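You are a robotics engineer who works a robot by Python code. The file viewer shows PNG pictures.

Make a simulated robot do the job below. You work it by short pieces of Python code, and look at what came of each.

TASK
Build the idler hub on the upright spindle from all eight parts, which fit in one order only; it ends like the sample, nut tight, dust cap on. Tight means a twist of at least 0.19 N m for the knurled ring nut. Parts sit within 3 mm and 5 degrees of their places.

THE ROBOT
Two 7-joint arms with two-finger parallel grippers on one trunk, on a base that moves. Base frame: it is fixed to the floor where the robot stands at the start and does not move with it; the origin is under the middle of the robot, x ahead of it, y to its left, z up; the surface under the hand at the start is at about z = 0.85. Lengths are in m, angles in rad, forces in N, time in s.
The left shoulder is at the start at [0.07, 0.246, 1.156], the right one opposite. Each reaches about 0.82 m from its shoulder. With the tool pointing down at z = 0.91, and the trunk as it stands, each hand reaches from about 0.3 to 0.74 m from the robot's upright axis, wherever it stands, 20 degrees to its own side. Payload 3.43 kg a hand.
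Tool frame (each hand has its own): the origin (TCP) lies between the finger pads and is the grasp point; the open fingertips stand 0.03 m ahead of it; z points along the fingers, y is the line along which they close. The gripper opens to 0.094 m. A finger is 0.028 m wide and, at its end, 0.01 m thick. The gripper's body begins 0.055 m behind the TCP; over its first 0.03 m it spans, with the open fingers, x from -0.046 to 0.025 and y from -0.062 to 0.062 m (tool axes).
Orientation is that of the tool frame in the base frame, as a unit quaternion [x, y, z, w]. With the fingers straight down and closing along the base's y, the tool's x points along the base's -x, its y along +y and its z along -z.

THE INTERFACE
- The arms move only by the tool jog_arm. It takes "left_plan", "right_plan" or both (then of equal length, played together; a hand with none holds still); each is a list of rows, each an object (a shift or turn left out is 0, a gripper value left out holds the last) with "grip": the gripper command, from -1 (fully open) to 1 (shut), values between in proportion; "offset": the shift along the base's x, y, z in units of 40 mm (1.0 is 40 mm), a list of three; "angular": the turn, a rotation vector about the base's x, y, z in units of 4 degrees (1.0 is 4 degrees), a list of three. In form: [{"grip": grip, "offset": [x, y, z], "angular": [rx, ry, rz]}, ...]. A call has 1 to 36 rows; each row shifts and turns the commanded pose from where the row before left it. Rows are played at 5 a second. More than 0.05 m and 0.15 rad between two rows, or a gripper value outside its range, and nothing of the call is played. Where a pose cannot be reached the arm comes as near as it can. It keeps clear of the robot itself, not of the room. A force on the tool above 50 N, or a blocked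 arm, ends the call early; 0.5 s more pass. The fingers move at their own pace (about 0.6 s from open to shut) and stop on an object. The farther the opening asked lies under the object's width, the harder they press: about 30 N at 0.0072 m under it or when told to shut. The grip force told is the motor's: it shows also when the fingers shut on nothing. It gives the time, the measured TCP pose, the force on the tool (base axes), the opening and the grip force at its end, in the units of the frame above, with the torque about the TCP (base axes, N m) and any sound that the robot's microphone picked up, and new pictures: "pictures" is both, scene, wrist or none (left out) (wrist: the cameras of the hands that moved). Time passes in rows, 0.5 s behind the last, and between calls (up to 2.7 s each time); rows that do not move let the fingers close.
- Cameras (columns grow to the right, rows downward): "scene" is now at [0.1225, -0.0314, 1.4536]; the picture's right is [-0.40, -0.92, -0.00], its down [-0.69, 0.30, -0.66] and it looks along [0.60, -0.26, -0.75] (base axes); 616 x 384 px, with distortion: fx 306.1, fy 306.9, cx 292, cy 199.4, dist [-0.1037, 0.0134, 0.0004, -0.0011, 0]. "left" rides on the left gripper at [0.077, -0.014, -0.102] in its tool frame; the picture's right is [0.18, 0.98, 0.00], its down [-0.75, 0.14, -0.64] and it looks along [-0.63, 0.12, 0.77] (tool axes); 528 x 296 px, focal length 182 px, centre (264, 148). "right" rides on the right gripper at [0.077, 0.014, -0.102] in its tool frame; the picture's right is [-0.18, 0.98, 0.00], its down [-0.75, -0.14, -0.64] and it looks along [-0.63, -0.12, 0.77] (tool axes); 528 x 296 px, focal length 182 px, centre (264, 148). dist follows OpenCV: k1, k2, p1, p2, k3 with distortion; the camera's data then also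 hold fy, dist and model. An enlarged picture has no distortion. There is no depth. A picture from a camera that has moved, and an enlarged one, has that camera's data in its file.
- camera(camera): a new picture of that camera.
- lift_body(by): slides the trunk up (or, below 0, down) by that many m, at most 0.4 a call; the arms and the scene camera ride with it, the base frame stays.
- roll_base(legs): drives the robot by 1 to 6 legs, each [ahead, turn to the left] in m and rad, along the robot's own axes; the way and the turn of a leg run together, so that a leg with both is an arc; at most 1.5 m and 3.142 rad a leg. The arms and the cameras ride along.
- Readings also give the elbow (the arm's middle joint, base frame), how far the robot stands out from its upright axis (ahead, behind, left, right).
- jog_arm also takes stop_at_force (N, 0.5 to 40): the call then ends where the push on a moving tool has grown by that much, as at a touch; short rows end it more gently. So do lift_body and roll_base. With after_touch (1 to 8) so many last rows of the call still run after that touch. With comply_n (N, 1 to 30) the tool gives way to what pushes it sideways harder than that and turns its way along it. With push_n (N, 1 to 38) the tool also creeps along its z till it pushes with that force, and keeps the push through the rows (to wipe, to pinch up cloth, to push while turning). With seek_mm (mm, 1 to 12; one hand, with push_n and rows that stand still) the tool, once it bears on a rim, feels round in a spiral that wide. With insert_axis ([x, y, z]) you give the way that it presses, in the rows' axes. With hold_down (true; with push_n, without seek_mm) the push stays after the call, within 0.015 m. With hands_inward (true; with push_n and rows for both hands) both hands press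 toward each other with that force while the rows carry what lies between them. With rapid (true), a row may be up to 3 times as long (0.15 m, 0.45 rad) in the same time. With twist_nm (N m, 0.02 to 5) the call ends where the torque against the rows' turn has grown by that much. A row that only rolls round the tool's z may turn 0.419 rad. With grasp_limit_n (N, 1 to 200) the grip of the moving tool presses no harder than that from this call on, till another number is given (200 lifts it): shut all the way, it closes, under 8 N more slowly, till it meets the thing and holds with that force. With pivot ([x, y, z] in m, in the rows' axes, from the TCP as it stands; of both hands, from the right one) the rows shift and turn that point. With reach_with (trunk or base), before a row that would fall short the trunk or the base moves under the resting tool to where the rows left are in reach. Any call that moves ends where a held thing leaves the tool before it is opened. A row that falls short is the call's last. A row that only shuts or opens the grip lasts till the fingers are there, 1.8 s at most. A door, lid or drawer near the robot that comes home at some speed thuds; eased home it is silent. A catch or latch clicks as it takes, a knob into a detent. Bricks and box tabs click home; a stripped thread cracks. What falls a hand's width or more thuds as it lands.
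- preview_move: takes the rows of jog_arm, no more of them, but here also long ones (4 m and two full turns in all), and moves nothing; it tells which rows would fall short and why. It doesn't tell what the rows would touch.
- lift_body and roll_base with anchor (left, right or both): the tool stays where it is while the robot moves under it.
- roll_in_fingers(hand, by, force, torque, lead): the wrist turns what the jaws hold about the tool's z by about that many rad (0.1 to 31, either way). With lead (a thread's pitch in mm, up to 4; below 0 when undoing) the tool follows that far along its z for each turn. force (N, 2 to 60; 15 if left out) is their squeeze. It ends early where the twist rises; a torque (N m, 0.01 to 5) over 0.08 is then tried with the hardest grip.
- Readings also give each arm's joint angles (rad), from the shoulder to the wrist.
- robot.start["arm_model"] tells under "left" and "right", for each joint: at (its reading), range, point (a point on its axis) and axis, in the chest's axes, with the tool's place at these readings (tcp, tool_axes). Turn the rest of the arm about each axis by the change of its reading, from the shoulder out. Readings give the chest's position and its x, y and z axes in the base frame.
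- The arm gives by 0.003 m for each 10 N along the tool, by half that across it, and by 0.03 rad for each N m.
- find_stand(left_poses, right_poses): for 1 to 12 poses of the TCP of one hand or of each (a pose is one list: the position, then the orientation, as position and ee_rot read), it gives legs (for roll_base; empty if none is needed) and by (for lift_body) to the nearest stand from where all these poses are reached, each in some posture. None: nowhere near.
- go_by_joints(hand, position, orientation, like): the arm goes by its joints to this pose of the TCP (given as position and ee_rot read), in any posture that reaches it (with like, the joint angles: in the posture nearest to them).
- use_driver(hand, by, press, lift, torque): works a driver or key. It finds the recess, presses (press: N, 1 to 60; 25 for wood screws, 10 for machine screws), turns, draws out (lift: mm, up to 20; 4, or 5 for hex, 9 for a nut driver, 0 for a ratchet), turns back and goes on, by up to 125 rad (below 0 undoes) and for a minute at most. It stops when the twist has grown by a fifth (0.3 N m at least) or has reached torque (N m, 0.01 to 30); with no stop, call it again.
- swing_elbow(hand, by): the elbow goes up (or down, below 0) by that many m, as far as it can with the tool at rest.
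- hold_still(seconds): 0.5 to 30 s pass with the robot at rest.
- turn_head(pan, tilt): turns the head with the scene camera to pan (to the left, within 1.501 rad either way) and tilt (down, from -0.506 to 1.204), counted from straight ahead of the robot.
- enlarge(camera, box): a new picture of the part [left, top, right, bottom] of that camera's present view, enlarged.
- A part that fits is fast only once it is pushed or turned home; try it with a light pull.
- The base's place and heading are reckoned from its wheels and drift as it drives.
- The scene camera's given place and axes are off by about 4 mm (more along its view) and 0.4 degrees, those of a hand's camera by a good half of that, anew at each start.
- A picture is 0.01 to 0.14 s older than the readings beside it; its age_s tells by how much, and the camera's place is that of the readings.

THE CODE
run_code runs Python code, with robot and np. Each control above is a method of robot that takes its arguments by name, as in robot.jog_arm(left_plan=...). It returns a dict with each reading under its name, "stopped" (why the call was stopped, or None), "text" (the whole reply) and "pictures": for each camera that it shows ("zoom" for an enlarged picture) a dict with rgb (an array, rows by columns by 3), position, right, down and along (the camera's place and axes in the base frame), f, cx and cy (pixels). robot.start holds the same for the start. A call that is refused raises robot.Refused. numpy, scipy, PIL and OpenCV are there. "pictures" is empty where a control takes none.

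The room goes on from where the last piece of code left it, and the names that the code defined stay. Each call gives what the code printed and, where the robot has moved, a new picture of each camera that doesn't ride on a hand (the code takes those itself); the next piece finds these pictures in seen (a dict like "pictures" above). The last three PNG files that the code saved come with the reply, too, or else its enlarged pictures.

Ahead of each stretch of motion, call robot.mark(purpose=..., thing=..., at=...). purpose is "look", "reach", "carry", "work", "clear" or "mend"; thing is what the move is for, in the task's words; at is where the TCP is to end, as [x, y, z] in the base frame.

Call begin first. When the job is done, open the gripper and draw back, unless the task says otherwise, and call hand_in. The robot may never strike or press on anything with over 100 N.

Request:
begin()

```text
The code runs in /workdir/runs/start0.
t: 0.0
left_position: [0.5953, 0.0188, 1.163]
left_ee_rot: [0.0, 1.0, 0.001, 0.0]
left_ft_force: [0.1, 0.1, 0.6]
left_torque: [-0.01, -0.01, 0.01]
left_width: 0.094
left_finger_force: 0.1
left_joint angles: [2.283, -0.19, 0.567, 0.728, 0.314, -1.923, 1.136]
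left_elbow: [0.2999, 0.1782, 1.3217]
right_position: [0.3569, -0.466, 1.2307]
right_ee_rot: [0.0, 1.0, 0.001, -0.001]
right_ft_force: [-0.8, -0.2, 0.4]
right_torque: [0.01, 0.02, -0.04]
right_width: 0.094
right_finger_force: 0.1
right_joint angles: [2.96, -0.206, -0.871, 1.745, 0.805, -1.733, -0.363]
right_elbow: [0.1385, -0.2107, 1.4357]
trunk travel left (down, up): [-0.736, 0.104]
robot x, y, heading: [0.0014, 0.0009, 0.003]
stands out: [0.653, 0.272, 0.31, 0.528]
chest position: [-0.0005, 0.0009, 1.1564]
chest axes: [[1.0, 0.0, -0.0001], [0.0, 1.0, 0.0001], [0.0001, -0.0001, 1.0]]
head pan, tilt: [-0.407, 0.853]
at 0 s; pictures: scene
```

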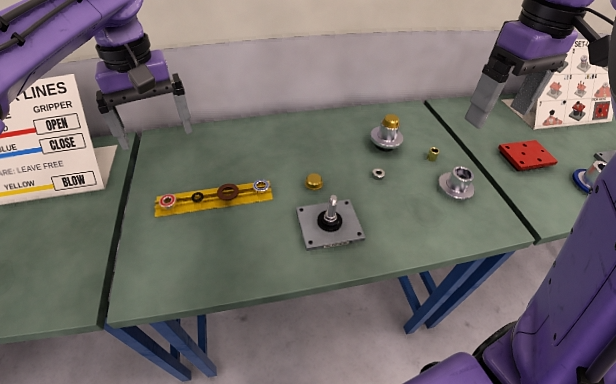

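```python
print(robot.start.keys())
print(robot.start['arm_model'])
from PIL import Image
def save(p,name): Image.fromarray(p['rgb']).save(name)
def info(p): return {k:v for k,v in p.items() if k!='rgb'}
z1=robot.enlarge(camera='scene',box=[145,160,285,230])['pictures']['zoom']; print(info(z1),z1['rgb'].shape)
z2=robot.enlarge(camera='scene',box=[280,165,400,255])['pictures']['zoom']
z3=robot.enlarge(camera='scene',box=[355,105,495,205])['pictures']['zoom']
```

```text
dict_keys(['stopped', 'text', 't', 'left_position', 'left_ee_rot', 'left_ft_force', 'left_torque', 'left_width', 'left_finger_force', 'left_joint angles', 'left_elbow', 'right_position', 'right_ee_rot', 'right_ft_force', 'right_torque', 'right_width', 'right_finger_force', 'right_joint angles', 'right_elbow', 'trunk travel left (down, up)', 'robot x, y, heading', 'stands out', 'chest position', 'chest axes', 'head pan, tilt', 'pictures', 'arm_model'])
{'left': {'at': [2.28237, -0.19042, 0.56688, 0.7271, 0.31503, -1.92405, 1.13656], 'range': [[-1.15192, 2.96706], [-0.40143, 2.56563], [-2.56563, 2.56563], [0.03491, 2.51327], [-2.86234, 2.86234], [-2.86234, 2.86234], [-3.00197, 3.00197]], 'point': [[0.0698, 0.1772, 0.0001], [0.0698, 0.2464, 0.0], [0.1344, 0.23, 0.0558], [0.2992, 0.176, 0.1648], [0.3965, 0.1313, 0.1942], [0.5945, 0.0194, 0.1966], [0.5946, 0.0194, 0.1416]], 'axis': [[0.0, -1.0, 0.0001], [-0.6532, 0.0001, 0.7572], [-0.7435, 0.1892, -0.6414], [0.4716, 0.8283, -0.3024], [-0.8706, 0.4919, -0.0105], [-0.7862, -0.364, 0.4995], [-0.0011, 0.0005, 1.0]], 'slides': [False, False, False, False, False, False, False], 'tcp': [0.5947, 0.0193, 0.0066], 'tool_axes': [[-1.0, 0.0002, -0.0011], [0.0002, 1.0, -0.0005], [0.0011, -0.0005, -1.0]]}, 'right': {'at': [2.96008, -0.20647, -0.87144, 1.74446, 0.80529, -1.73241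, -0.36233], 'range': [[-1.15192, 2.96706], [-0.40143, 2.56563], [-2.56563, 2.56563], [0.03491, 2.51327], [-2.86234, 2.86234], [-2.86234, 2.86234], [-3.00197, 3.00197]], 'point': [[0.0698, -0.1769, 0.0001], [0.0698, -0.2461, 0.0001], [0.0852, -0.2283, 0.0837], [0.1406, -0.209, 0.28], [0.2156, -0.2896, 0.2945], [0.3568, -0.4654, 0.2653], [0.3569, -0.4655, 0.2103]], 'axis': [[0.0, -1.0, 0.0001], [0.9836, 0.0, -0.1804], [0.1766, 0.2051, 0.9627], [0.7289, 0.63, -0.2679], [0.621, -0.7732, -0.1287], [-0.3067, -0.81, -0.4998], [0.0005, -0.0007, -1.0]], 'slides': [False, False, False, False, False, False, False], 'tcp': [0.3569, -0.4656, 0.0753], 'tool_axes': [[-1.0, 0.0001, -0.0005], [0.0001, 1.0, -0.0007], [0.0005, -0.0007, -1.0]]}}
{'position': array([ 0.1225, -0.0314,  1.4536]), 'right': array([-3.952e-01, -9.186e-01, -1.000e-04]), 'down': array([-0.6928,  0.2981, -0.6566]), 'along': array([ 0.6032, -0.2594, -0.7542]), 'f': 1312.1, 'cx': 645.9, 'cy': 212.1, 'age_s': 0.024} (385, 616, 3)
at 0 s; pictures: 002_zoom.png, 003_zoom.png, 004_zoom.png
```

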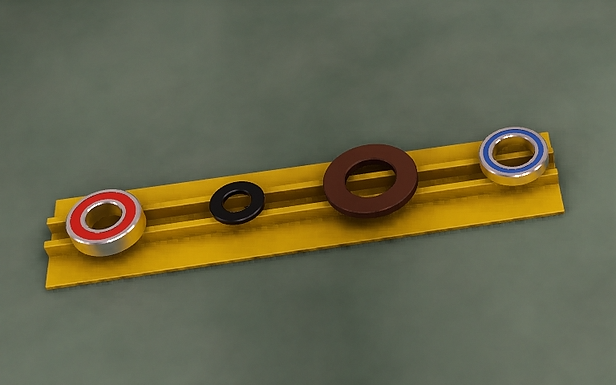

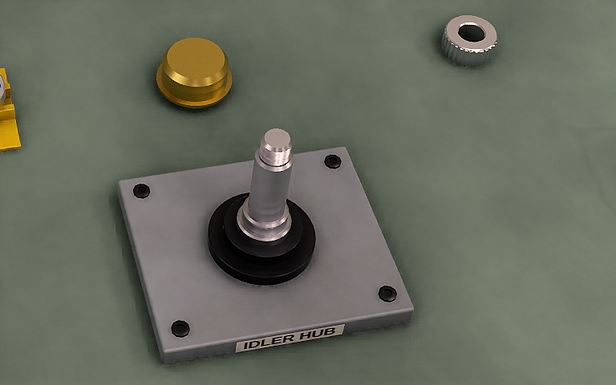

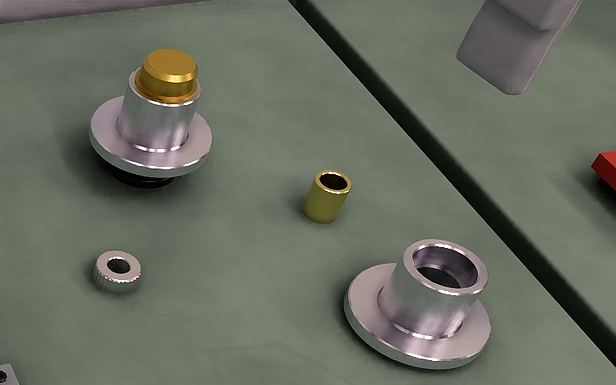

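```python
def zoom(cx,cy,w,cam='scene'):
    asp=384/616 if cam=='scene' else 296/528
    h=w*asp
    return robot.enlarge(camera=cam,box=[cx-w/2,cy-h/2,cx+w/2,cy+h/2])['pictures']['zoom']
Z={}
Z['spindle']=zoom(331,213,72)
Z['sample']=zoom(388,133,72)
Z['hub']=zoom(457,183,72)
for k in Z: print(k,info(Z[k]),Z[k]['rgb'].shape)
```

```text
spindle {'position': array([ 0.1225, -0.0314,  1.4536]), 'right': array([-3.952e-01, -9.186e-01, -1.000e-04]), 'down': array([-0.6928,  0.2981, -0.6566]), 'along': array([ 0.6032, -0.2594, -0.7542]), 'f': 2596.3, 'cx': -25.4, 'cy': 76.7, 'age_s': 0.024} (385, 616, 3)
sample {'position': array([ 0.1225, -0.0314,  1.4536]), 'right': array([-3.952e-01, -9.186e-01, -1.000e-04]), 'down': array([-0.6928,  0.2981, -0.6566]), 'along': array([ 0.6032, -0.2594, -0.7542]), 'f': 2486.9, 'cx': -490.6, 'cy': 742.7, 'age_s': 0.024} (385, 616, 3)
hub {'position': array([ 0.1225, -0.0314,  1.4536]), 'right': array([-3.952e-01, -9.186e-01, -1.000e-04]), 'down': array([-0.6928,  0.2981, -0.6566]), 'along': array([ 0.6032, -0.2594, -0.7542]), 'f': 2355.7, 'cx': -1013.3, 'cy': 325.6, 'age_s': 0.024} (385, 616, 3)
at 0 s; pictures: 005_zoom.png, 006_zoom.png, 007_zoom.png
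```

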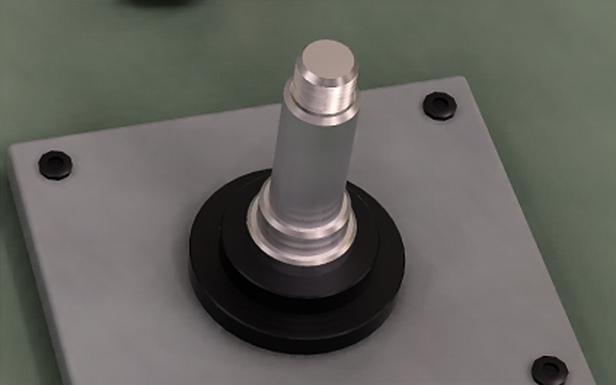

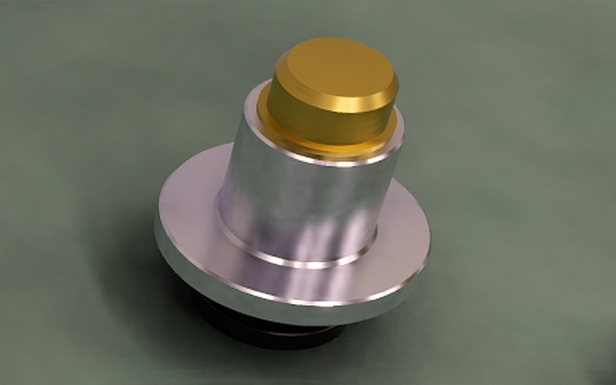

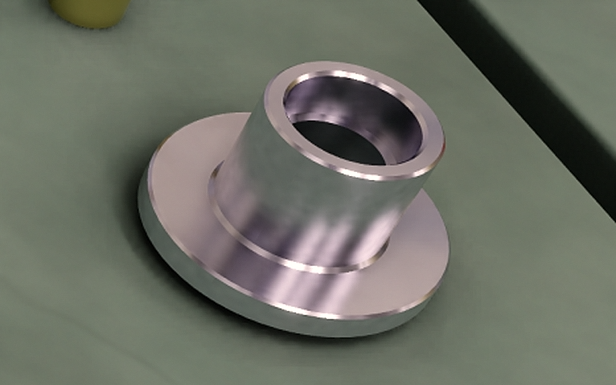

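```python
Z['red']=zoom(181,199,64)
Z['blue']=zoom(245,189,64)
Z['cap']=zoom(314,181,52)
for k in ['red','blue','cap']: print(k,info(Z[k]),Z[k]['rgb'].shape)
```

```text
red {'position': array([ 0.1225, -0.0314,  1.4536]), 'right': array([-3.952e-01, -9.186e-01, -1.000e-04]), 'down': array([-0.6928,  0.2981, -0.6566]), 'along': array([ 0.6032, -0.2594, -0.7542]), 'f': 2824.7, 'cx': 1348.8, 'cy': 196.2, 'age_s': 0.024} (385, 616, 3)
blue {'position': array([ 0.1225, -0.0314,  1.4536]), 'right': array([-3.952e-01, -9.186e-01, -1.000e-04]), 'down': array([-0.6928,  0.2981, -0.6566]), 'along': array([ 0.6032, -0.2594, -0.7542]), 'f': 2923.9, 'cx': 759.6, 'cy': 292.7, 'age_s': 0.024} (385, 616, 3)
cap {'position': array([ 0.1225, -0.0314,  1.4536]), 'right': array([-3.952e-01, -9.186e-01, -1.000e-04]), 'down': array([-0.6928,  0.2981, -0.6566]), 'along': array([ 0.6032, -0.2594, -0.7542]), 'f': 3610.3, 'cx': 47.3, 'cy': 409.3, 'age_s': 0.024} (385, 616, 3)
at 0 s; pictures: 008_zoom.png, 009_zoom.png, 010_zoom.png
```

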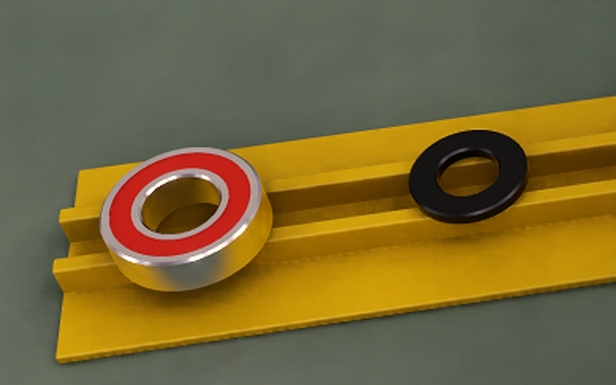

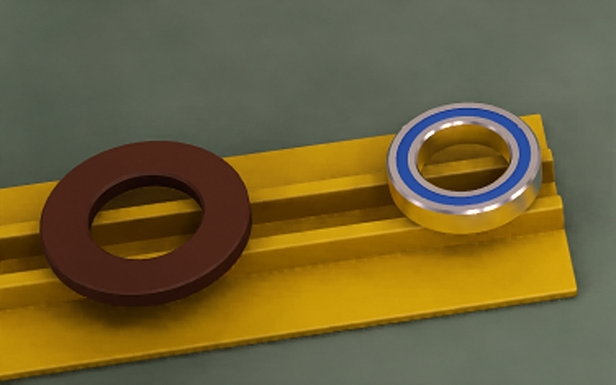

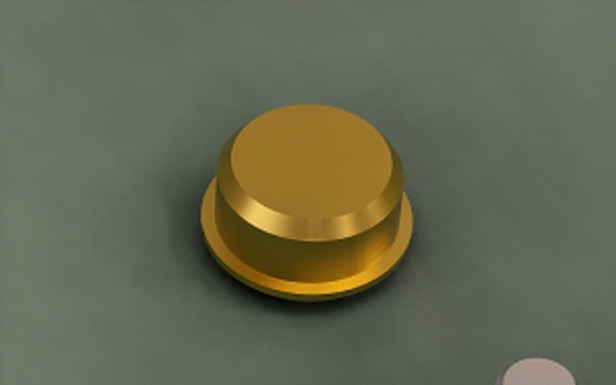

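```python
Z['nut']=zoom(378,173,52)
Z['spacer']=zoom(433,153,52)
Z['sheet']=zoom(555,90,120)
for k in ['nut','spacer']: print(k,info(Z[k]),Z[k]['rgb'].shape)
```

```text
nut {'position': array([ 0.1225, -0.0314,  1.4536]), 'right': array([-3.952e-01, -9.186e-01, -1.000e-04]), 'down': array([-0.6928,  0.2981, -0.6566]), 'along': array([ 0.6032, -0.2594, -0.7542]), 'f': 3513.2, 'cx': -691.7, 'cy': 499.2, 'age_s': 0.024} (385, 616, 3)
spacer {'position': array([ 0.1225, -0.0314,  1.4536]), 'right': array([-3.952e-01, -9.186e-01, -1.000e-04]), 'down': array([-0.6928,  0.2981, -0.6566]), 'along': array([ 0.6032, -0.2594, -0.7542]), 'f': 3328.0, 'cx': -1272.4, 'cy': 712.1, 'age_s': 0.024} (385, 616, 3)
at 0 s; pictures: 011_zoom.png, 012_zoom.png, 013_zoom.png
```

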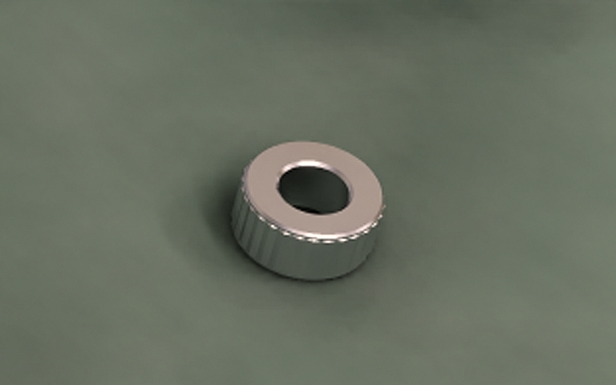

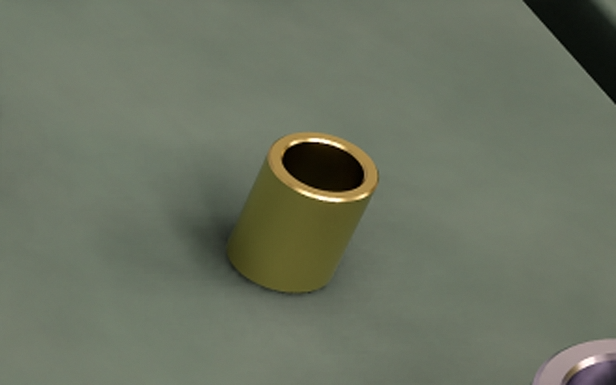

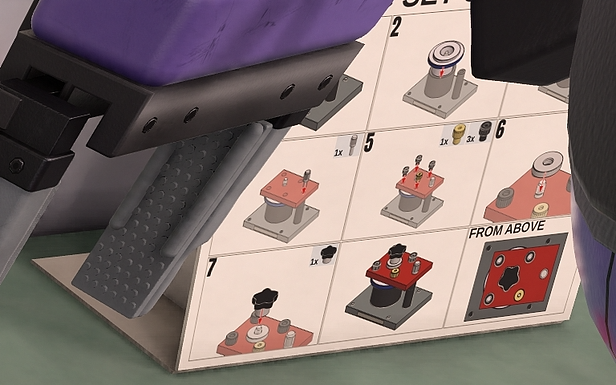

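```python
L0=robot.camera(camera='left')['pictures']['left']; R0=robot.camera(camera='right')['pictures']['right']
print(info(L0)); print(info(R0))
def up(p,name,s=2):
    im=Image.fromarray(p['rgb']); im.resize((im.width*s,im.height*s),Image.LANCZOS).save(name)
up(L0,'l0.png'); up(R0,'r0.png')
```

```text
{'position': array([0.5189, 0.0047, 1.2636]), 'right': array([-1.847e-01,  9.828e-01, -5.000e-04]), 'down': array([0.7525, 0.1418, 0.6431]), 'along': array([ 0.6322,  0.1184, -0.7657]), 'f': 181.5, 'cx': 264.0, 'cy': 148.0, 'age_s': 0.021}
{'position': array([ 0.2804, -0.4529,  1.3326]), 'right': array([ 1.839e-01,  9.830e-01, -3.000e-04]), 'down': array([ 0.754 , -0.1408,  0.6416]), 'along': array([ 0.6305, -0.1181, -0.7671]), 'f': 181.5, 'cx': 264.0, 'cy': 148.0, 'age_s': 0.03}
at 0 s; pictures: l0.png, r0.png
```

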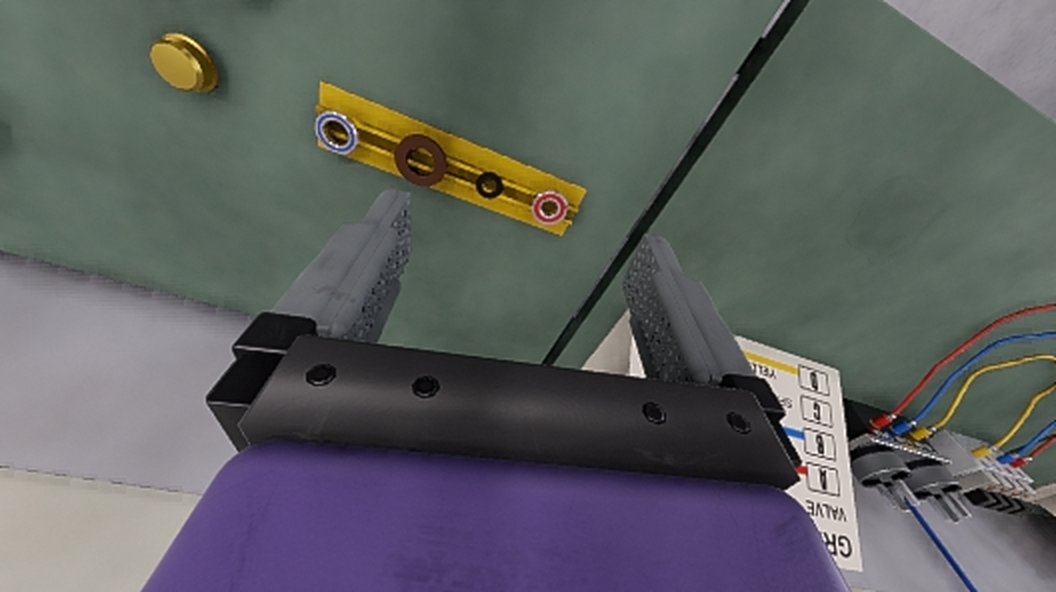

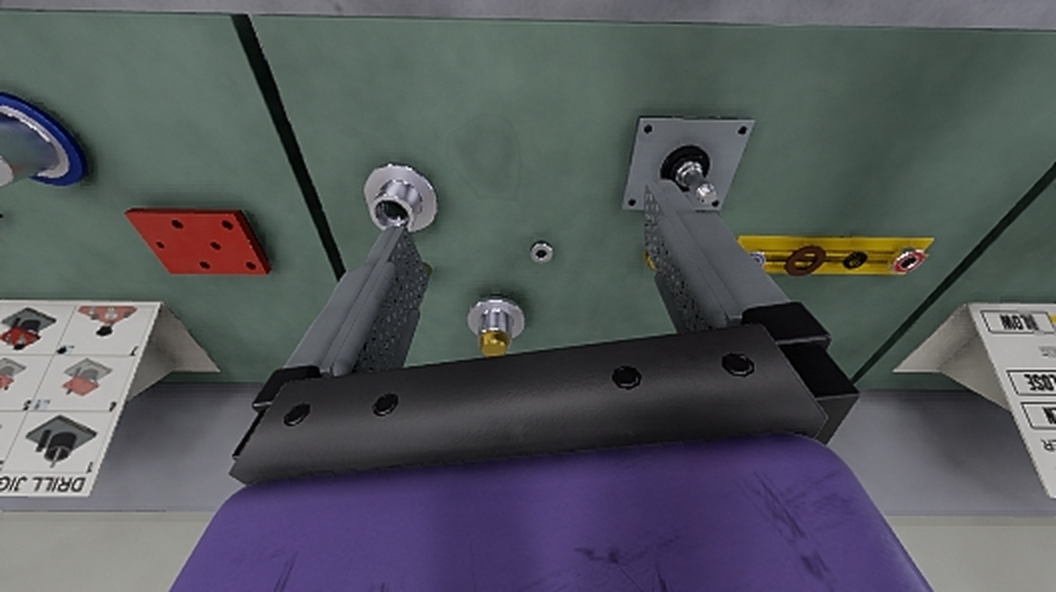

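```python
ZR={}; ZL={}
ZR['spindle']=zoom(345,86,80,'right')
ZL['blue']=zoom(190,72,80,'left')
ZL['red']=zoom(260,98,80,'left')
print(info(ZR['spindle']),ZR['spindle']['rgb'].shape); print(info(ZL['blue'])); print(info(ZL['red']))
```

```text
{'position': array([ 0.2804, -0.4529,  1.3326]), 'right': array([ 1.839e-01,  9.830e-01, -3.000e-04]), 'down': array([ 0.754 , -0.1408,  0.6416]), 'along': array([ 0.6305, -0.1181, -0.7671]), 'f': 1198.1, 'cx': -270.6, 'cy': 557.2, 'age_s': 0.03} (296, 528, 3)
{'position': array([0.5189, 0.0047, 1.2636]), 'right': array([-1.847e-01,  9.828e-01, -5.000e-04]), 'down': array([0.7525, 0.1418, 0.6431]), 'along': array([ 0.6322,  0.1184, -0.7657]), 'f': 1198.1, 'cx': 752.4, 'cy': 649.6, 'age_s': 0.021}
{'position': array([0.5189, 0.0047, 1.2636]), 'right': array([-1.847e-01,  9.828e-01, -5.000e-04]), 'down': array([0.7525, 0.1418, 0.6431]), 'along': array([ 0.6322,  0.1184, -0.7657]), 'f': 1198.1, 'cx': 290.4, 'cy': 478.0, 'age_s': 0.021}
at 0 s; pictures: 016_zoom.png, 017_zoom.png, 018_zoom.png
```

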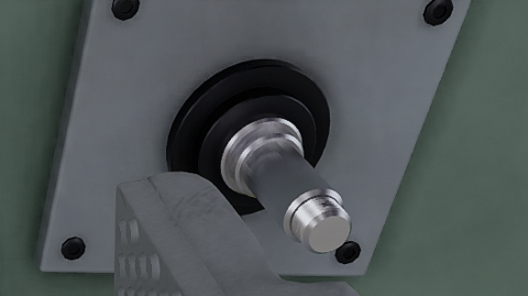

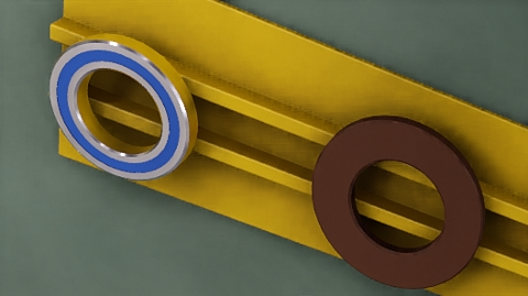

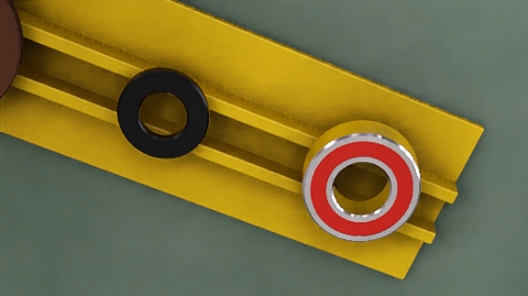

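```python
ZR['hub']=zoom(200,100,80,'right')
ZR['nut']=zoom(262,145,130,'right')
ZR['rack']=zoom(420,128,110,'right')
```

```text
at 0 s; pictures: 019_zoom.png, 020_zoom.png, 021_zoom.png
```

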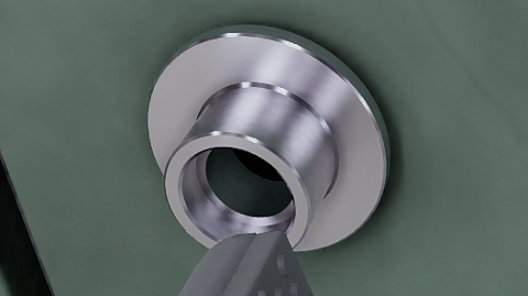

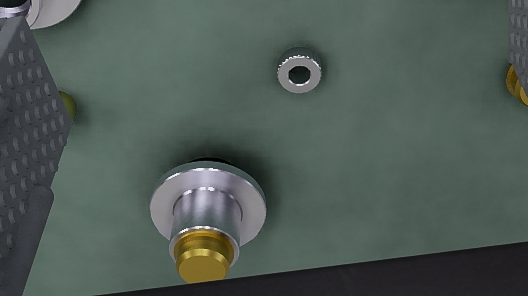

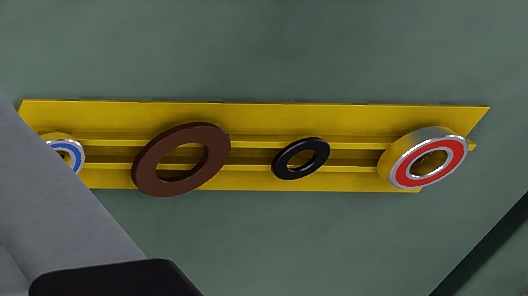

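```python
import cv2
from scipy.optimize import least_squares
from scipy.spatial.transform import Rotation as Rot
def ray(p,u,v):
    d=np.array(p['along'])+np.array(p['right'])*(u-p['cx'])/p['f']+np.array(p['down'])*(v-p['cy'])/p['f']
    return np.array(p['position']),d/np.linalg.norm(d)
def atz(p,u,v,z):
    o,d=ray(p,u,v); return o+d*(z-o[2])/d[2]
def proj(p,X):
    D=np.atleast_2d(X)-np.array(p['position'])
    a=D@np.array(p['along'])
    return np.stack([p['cx']+p['f']*(D@np.array(p['right']))/a,p['cy']+p['f']*(D@np.array(p['down']))/a],-1)
def tri(*obs):
    A=np.zeros((3,3));b=np.zeros(3);rs=[]
    for p,u,v in obs:
        o,d=ray(p,u,v);M=np.eye(3)-np.outer(d,d);A+=M;b+=M@o;rs.append((o,M))
    X=np.linalg.solve(A,b)
    return np.round(X,4),[round(float(np.linalg.norm(M@(X-o))*1000),1) for o,M in rs]
print('spindle top',tri((Z['spindle'],327,59),(ZR['spindle'],329,233)))
print('red',tri((Z['red'],180,203),(ZL['red'],361,189)),tri((Z['red'],180,203),(ZR['rack'],428,163)),tri((ZL['red'],361,189),(ZR['rack'],428,163)))
print('washer',tri((Z['red'],468,172),(ZL['red'],162,114)),tri((ZR['rack'],302,159),(ZL['red'],162,114)))
print('seal',tri((Z['blue'],146,216),(ZL['blue'],397,204)),tri((ZR['rack'],182,160),(ZL['blue'],397,204)))
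print('blue',tri((Z['blue'],464,155),(ZL['blue'],118,111)))
print('hub',tri((Z['hub'],354,118),(ZR['hub'],238,196)))
print('nut',tri((Z['nut'],314,187),(ZR['nut'],299,75)))
print('sample',tri((Z['sample'],340,67),(ZR['nut'],202,269)))
print('screw',tri((Z['spindle'],55,163),(ZR['spindle'],347,251)),tri((Z['spindle'],439,103),(ZR['spindle'],73,248)),tri((Z['spindle'],550,368),(ZR['spindle'],125,7)))
print('rack corner',tri((Z['red'],56,360),(ZL['red'],484,127)),tri((Z['red'],79,171),(ZL['red'],403,279)))
```

```text
spindle top (array([ 0.4891, -0.2876,  0.956 ]), [1.0, 1.0])
red (array([0.7008, 0.0619, 0.8826]), [1.6, 1.6]) (array([0.7011, 0.0606, 0.8765]), [4.0, 4.0]) (array([0.7057, 0.0664, 0.8681]), [2.0, 2.0])
washer (array([ 0.6924, -0.01  ,  0.8706]), [2.4, 2.4]) (array([ 0.6945, -0.0071,  0.8601]), [2.1, 2.1])
seal (array([ 0.6801, -0.0874,  0.8685]), [3.3, 3.3]) (array([ 0.6799, -0.0848,  0.8613]), [2.0, 2.0])
blue (array([ 0.6679, -0.1743,  0.867 ]), [3.7, 3.7])
hub (array([ 0.457 , -0.6589,  0.92  ]), [1.2, 1.2])
nut (array([ 0.5815, -0.4888,  0.8734]), [0.7, 0.7])
sample (array([ 0.6809, -0.5808,  0.9635]), [1.9, 1.9])
screw (array([ 0.5478, -0.2407,  0.869 ]), [2.0, 2.0]) (array([ 0.5236, -0.3535,  0.8709]), [1.2, 1.2]) (array([ 0.4312, -0.3345,  0.8694]), [0.3, 0.3])
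rack corner (array([0.6804, 0.1033, 0.8598]), [1.1, 1.1]) (array([0.743, 0.089, 0.864]), [1.4, 1.4])
at 0 s; pictures: none, as the robot has not moved
```

```python
from PIL import ImageDraw
def view(p,name,box=None,s=3,circles=(),grid=20,gain=1.0,pts=()):
    a=p['rgb'].astype(float)
    a=(255*(a/255)**(1/gain)).clip(0,255).astype(np.uint8)
    im=Image.fromarray(a)
    if box is None: box=(0,0,im.width,im.height)
    im=im.crop(box).resize((int((box[2]-box[0])*s),int((box[3]-box[1])*s)),Image.BICUBIC)
    d=ImageDraw.Draw(im)
    if grid:
        for x in range((box[0]//grid+1)*grid,box[2],grid):
            d.line([((x-box[0])*s,0),((x-box[0])*s,8)],fill=(255,255,0)); d.text(((x-box[0])*s+2,8),str(x),fill=(255,255,0))
            for y in range((box[1]//grid+1)*grid,box[3],grid):
                X,Y=(x-box[0])*s,(y-box[1])*s; d.ellipse([X-1,Y-1,X+1,Y+1],fill=(0,255,255))
        for y in range((box[1]//grid+1)*grid,box[3],grid):
            d.line([(0,(y-box[1])*s),(8,(y-box[1])*s)],fill=(255,255,0)); d.text((10,(y-box[1])*s-5),str(y),fill=(255,255,0))
    t=np.linspace(0,2*np.pi,72,endpoint=False)
    for (x,y,z,r) in circles:
        q=proj(p,np.stack([x+r*np.cos(t),y+r*np.sin(t),z+0*t],-1))
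        for u,v in q:
            X,Y=(u-box[0])*s,(v-box[1])*s; d.ellipse([X-.8,Y-.8,X+.8,Y+.8],fill=(0,255,0))
    for P in pts:
        u,v=proj(p,P)[0]; X,Y=(u-box[0])*s,(v-box[1])*s; d.line([X-5,Y,X+5,Y],fill=(255,0,255)); d.line([X,Y-5,X,Y+5],fill=(255,0,255))
    im.save(name)
view(Z['spindle'],'a.png',(170,20,430,370),3,gain=1.6)
view(ZR['spindle'],'b.png',(150,40,380,270),4,gain=1.6)
view(Z['sample'],'c.png',(140,20,450,370),3,gain=1.6)
```

```text
at 0 s; pictures: a.png, b.png, c.png
```

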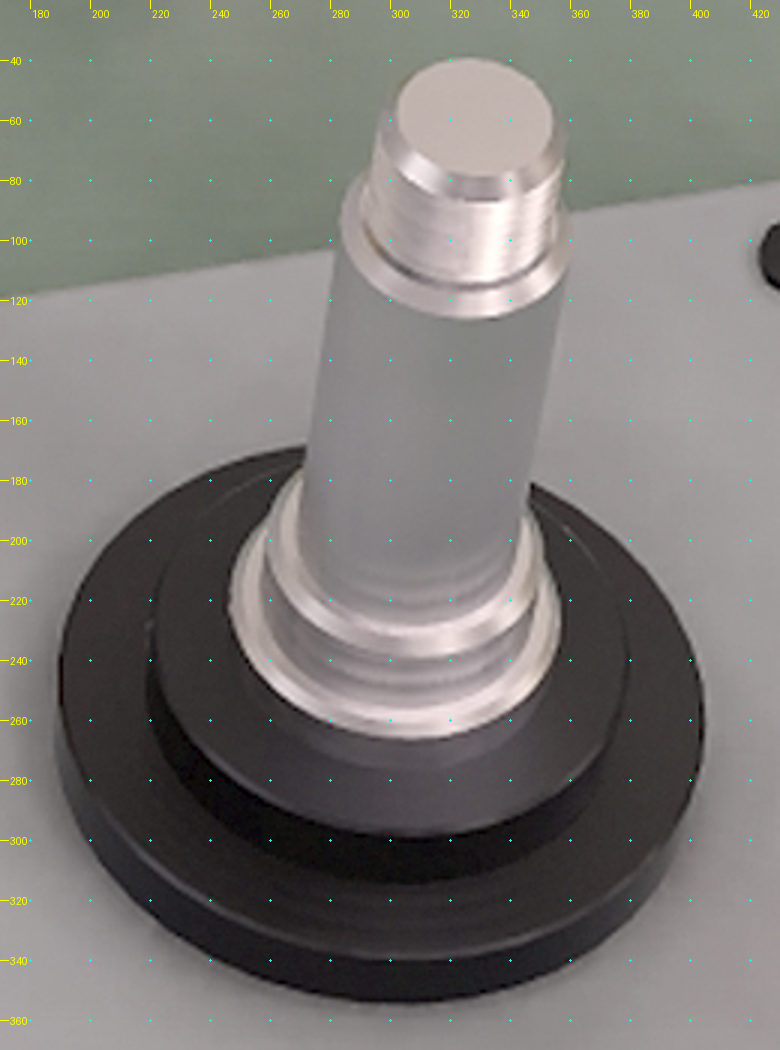

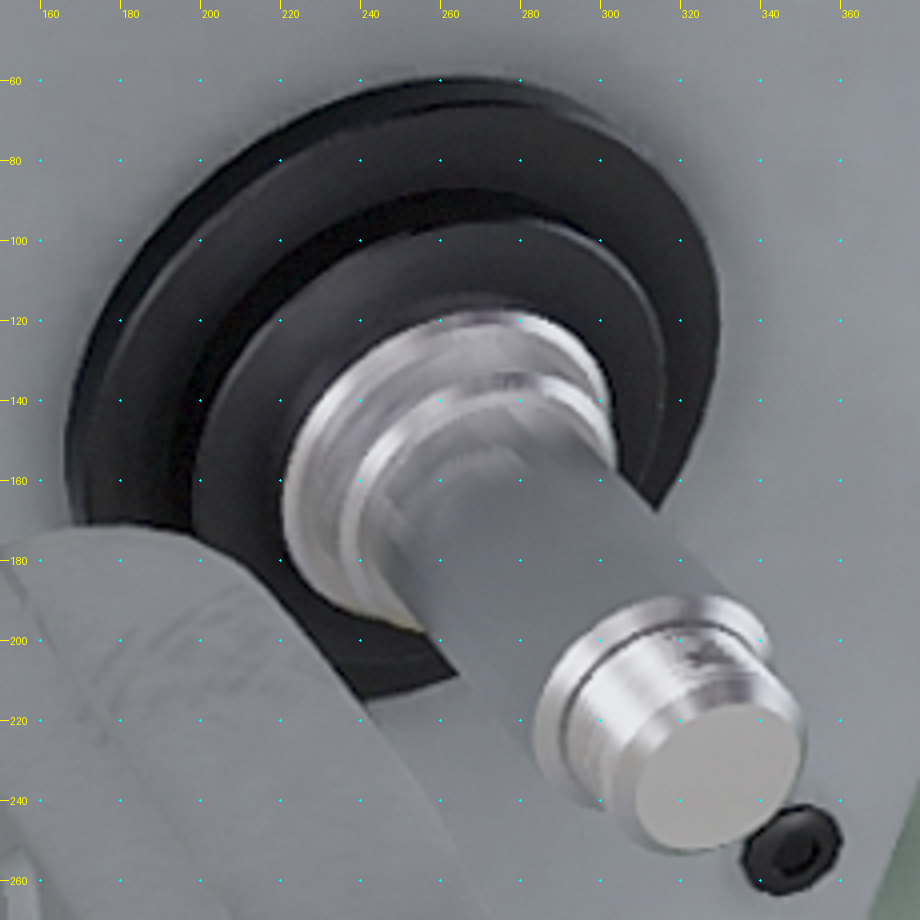

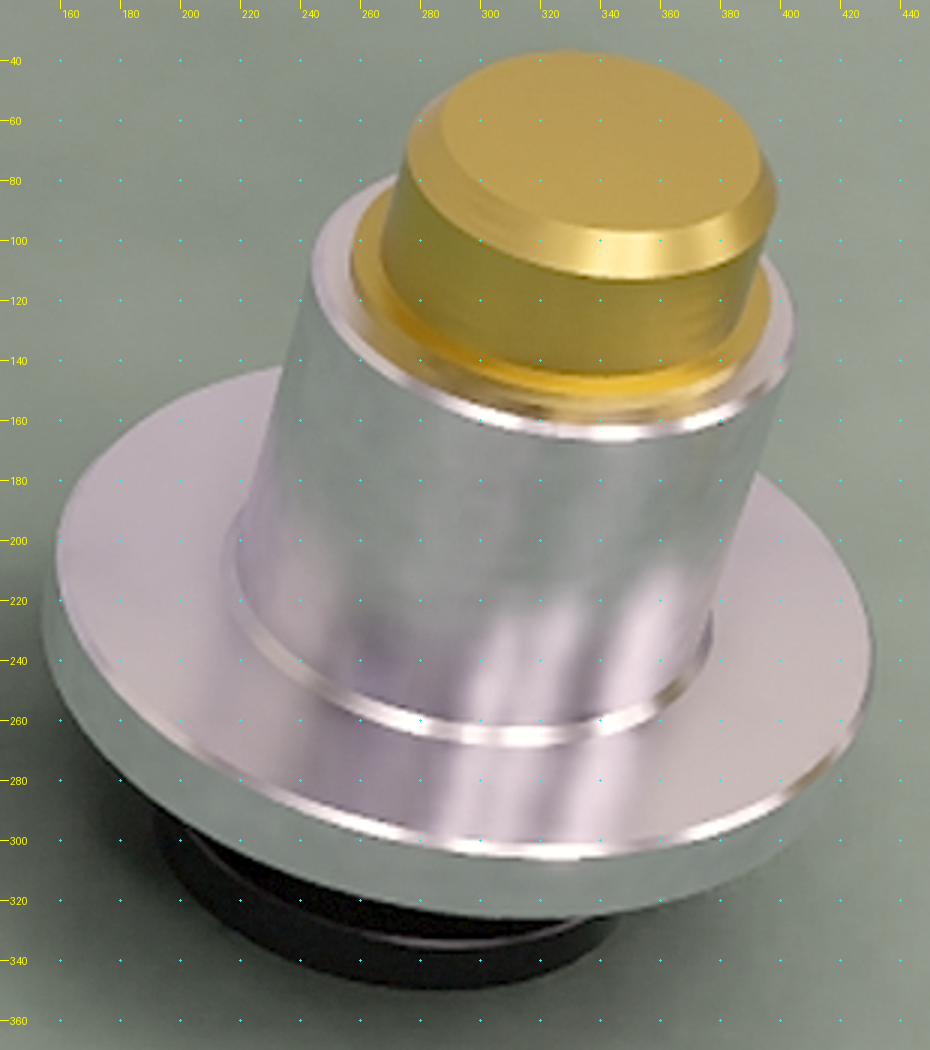

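```python
def coax(p,box,s,circs,zfix):
    # circs: dict name-> list of display px ; first has z=zfix
    names=list(circs)
    P={n:np.array(circs[n],float)/s+np.array(box[:2]) for n in names}
    c0=np.mean([atz(p,u,v,zfix) for u,v in P[names[0]]],0)
    def res(x):
        out=[]
        for i,n in enumerate(names):
            z=zfix if i==0 else x[2+2*i+1]
            out+= [np.linalg.norm(atz(p,u,v,z)[:2]-x[:2])-x[2+2*i] for u,v in P[n]]
        out.append(x[3]-zfix)
        return np.array(out)*1000
    x0=list(c0[:2])
    for n in names: x0+=[0.02,zfix-0.01]
    r=least_squares(res,x0)
    print('axis',np.round(r.x[:2],4),'rms',round(float(np.sqrt(np.mean(r.fun**2))),2))
    for i,n in enumerate(names): print('  ',n,'dia %.1f'%(r.x[2+2*i]*2000),'z %.4f'%r.x[3+2*i])
    return r.x
_=coax(Z['spindle'],(170,20),3,{
'top':[(397,112),(470,58),(553,122),(480,175),(420,72),(535,158)],
'thr_top':[(378,130),(400,178),(475,200),(540,183),(567,130)],
'thr_bot':[(365,220),(400,268),(470,286),(530,265)],
'sh_top':[(340,220),(380,290),(470,318),(540,298),(573,240)],
'st2_top':[(265,540),(310,625),(415,657),(500,630),(545,560)],
'st1_top':[(229,605),(280,700),(400,738),(500,710),(561,620)],
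'st1_bot':[(310,748),(400,768),(470,755)],
'col2_top':[(155,650),(230,780),(400,835),(560,785),(628,670)],
'col2_bot':[(147,700),(240,835),(400,884),(540,845)],
'col1_top':[(59,680),(170,880),(400,958),(600,900),(705,720),(150,505),(620,545)],
'col1_bot':[(150,905),(400,1003),(600,935)]},0.956)
_=coax(Z['sample'],(140,20),3,{
'top':[(441,125),(570,50),(762,165),(640,231),(500,192),(700,85)],
'ch':[(407,150),(480,238),(630,279),(740,255),(777,195)],
'capbase':[(383,255),(460,335),(610,373),(720,348)],
'capfl':[(352,255),(440,355),(610,398),(730,368),(770,305)],
'hubtop':[(311,265),(420,395),(610,441),(750,403),(796,325)],
'hubbase':[(222,570),(300,685),(520,747),(660,715)],
'fl_top':[(56,550),(200,762),(560,859),(800,790),(874,650),(150,410),(820,530)],
'fl_bot':[(43,630),(220,835),(540,918),(760,870)],
'col1_top':[(200,845),(330,922),(460,945),(560,928)],
'col1_bot':[(190,895),(440,990),(580,962)]},0.9635)
view(Z['hub'],'a.png',(125,45,465,350),3,gain=1.4)
view(ZR['hub'],'b.png',(135,15,405,270),4,gain=1.4)
view(Z['cap'],'c.png',(180,85,440,330),4,gain=1.8)
```

```text
axis [ 0.4904 -0.2877] rms 0.2
   top dia 13.3 z 0.9560
   thr_top dia 16.3 z 0.9544
   thr_bot dia 16.0 z 0.9431
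   sh_top dia 20.2 z 0.9414
   st2_top dia 25.3 z 0.8969
   st1_top dia 30.3 z 0.8881
   st1_bot dia 27.9 z 0.8819
   col2_top dia 43.6 z 0.8823
   col2_bot dia 43.9 z 0.8753
   col1_top dia 59.8 z 0.8749
   col1_bot dia 56.3 z 0.8653
axis [ 0.6841 -0.5826] rms 0.33
   top dia 35.5 z 0.9635
   ch dia 41.5 z 0.9592
   capbase dia 42.5 z 0.9469
   capfl dia 47.4 z 0.9452
   hubtop dia 55.0 z 0.9421
   hubbase dia 58.3 z 0.8996
   fl_top dia 97.1 z 0.8988
   fl_bot dia 98.1 z 0.8906
   col1_top dia 60.2 z 0.8706
   col1_bot dia 61.2 z 0.8639
at 0 s; pictures: a.png, b.png, c.png
```

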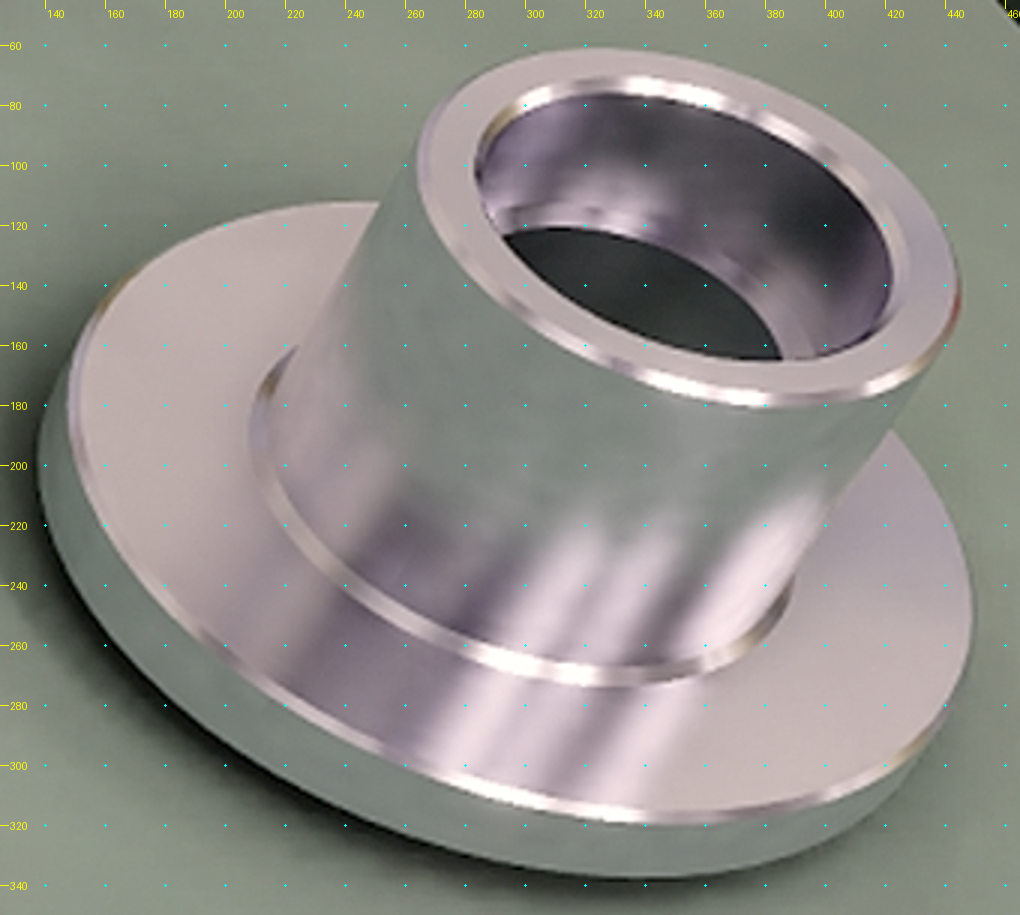

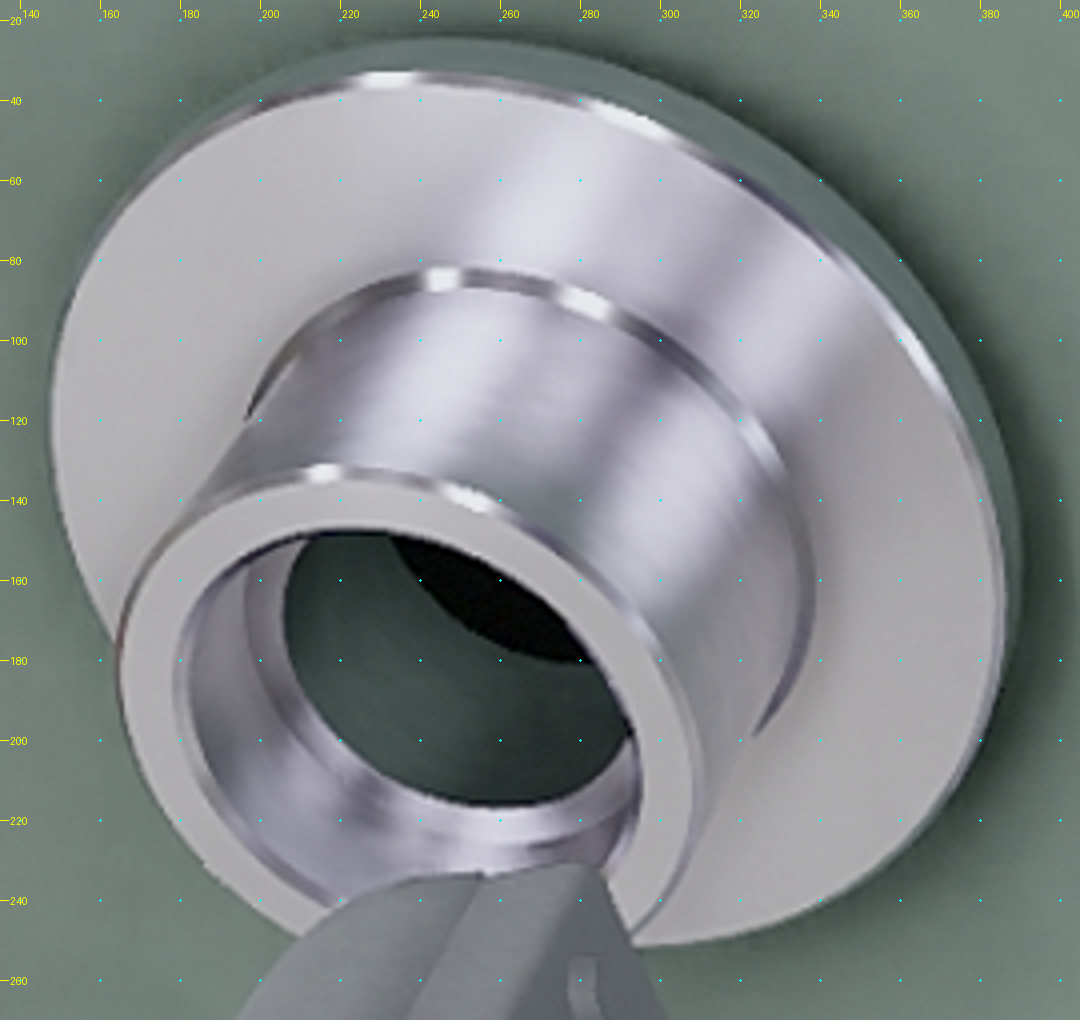

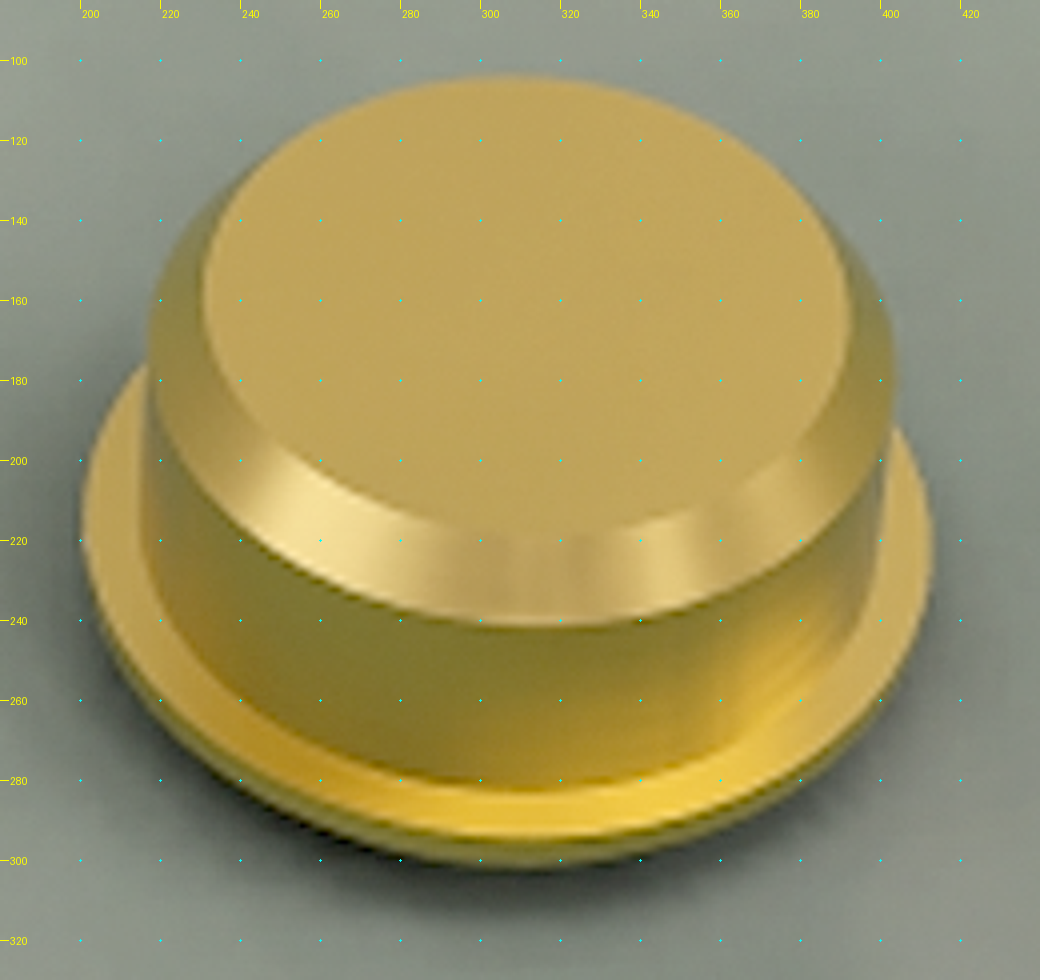

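```python
_=coax(Z['hub'],(125,45),3,{
'top':[(417,160),(600,48),(962,290),(780,407),(520,322),(850,135),(470,80),(900,385)],
'bore':[(478,165),(620,93),(892,280),(760,135),(530,105)],
'ledge_in':[(505,236),(570,226),(680,255),(750,305),(782,358)],
'ledge_out':[(500,215),(580,203),(700,235),(790,305),(815,350)],
'base':[(248,420),(330,585),(620,688),(780,630)],
'fl_top':[(68,400),(220,655),(650,824),(900,765),(973,610),(350,201),(130,272)],
'fl_bot':[(38,460),(200,715),(650,879),(880,810)]},0.919)
_=coax(ZR['hub'],(135,15),4,{
'top':[(116,660),(330,464),(706,790),(600,570),(190,840),(170,525),(670,895)],
'bore':[(188,690),(350,531),(641,790),(260,855),(560,620)],
'ledge_in':[(283,610),(350,745),(500,808),(600,775),(300,548)],
'ledge_out':[(243,610),(300,735),(500,846),(600,825)],
'base':[(250,405),(450,267),(700,360),(815,590),(770,715)],
'fl_top':[(51,420),(390,71),(760,185),(1005,600),(850,895),(680,945),(150,185)],
'fl_bot':[(450,37),(700,100),(900,265),(1022,540)]},0.919)
_=coax(Z['cap'],(180,85),4,{
'top':[(203,290),(510,75),(850,315),(540,535),(300,465),(760,155),(300,135)],
'ch':[(147,350),(250,540),(540,627),(800,548),(896,380)],
'base':[(140,520),(250,715),(520,792),(790,712),(880,550)],
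'fl':[(82,510),(200,730),(520,838),(830,738),(933,540)],
'flb':[(200,760),(520,870),(800,790)]},0.880)
view(Z['nut'],'a.png',(215,125,400,295),5,gain=1.6)
view(Z['spacer'],'b.png',(210,115,395,305),5,gain=1.6)
view(Z['blue'],'c.png',(20,80,600,330),2,gain=1.6)
```

```text
axis [ 0.4557 -0.6592] rms 0.31
   top dia 55.5 z 0.9190
   bore dia 42.7 z 0.9182
   ledge_in dia 33.9 z 0.9023
   ledge_out dia 38.2 z 0.9042
   base dia 58.9 z 0.8764
   fl_top dia 96.8 z 0.8759
   fl_bot dia 98.0 z 0.8677
axis [ 0.4596 -0.6594] rms 0.26
   top dia 54.2 z 0.9190
   bore dia 42.0 z 0.9203
   ledge_in dia 34.2 z 0.9019
   ledge_out dia 42.5 z 0.9013
   base dia 56.9 z 0.8776
   fl_top dia 94.5 z 0.8768
   fl_bot dia 95.5 z 0.8690
axis [ 0.6258 -0.3122] rms 0.1
   top dia 36.3 z 0.8800
   ch dia 42.1 z 0.8756
   base dia 42.2 z 0.8622
   fl dia 48.3 z 0.8621
   flb dia 46.7 z 0.8585
at 0 s; pictures: a.png, b.png, c.png
```

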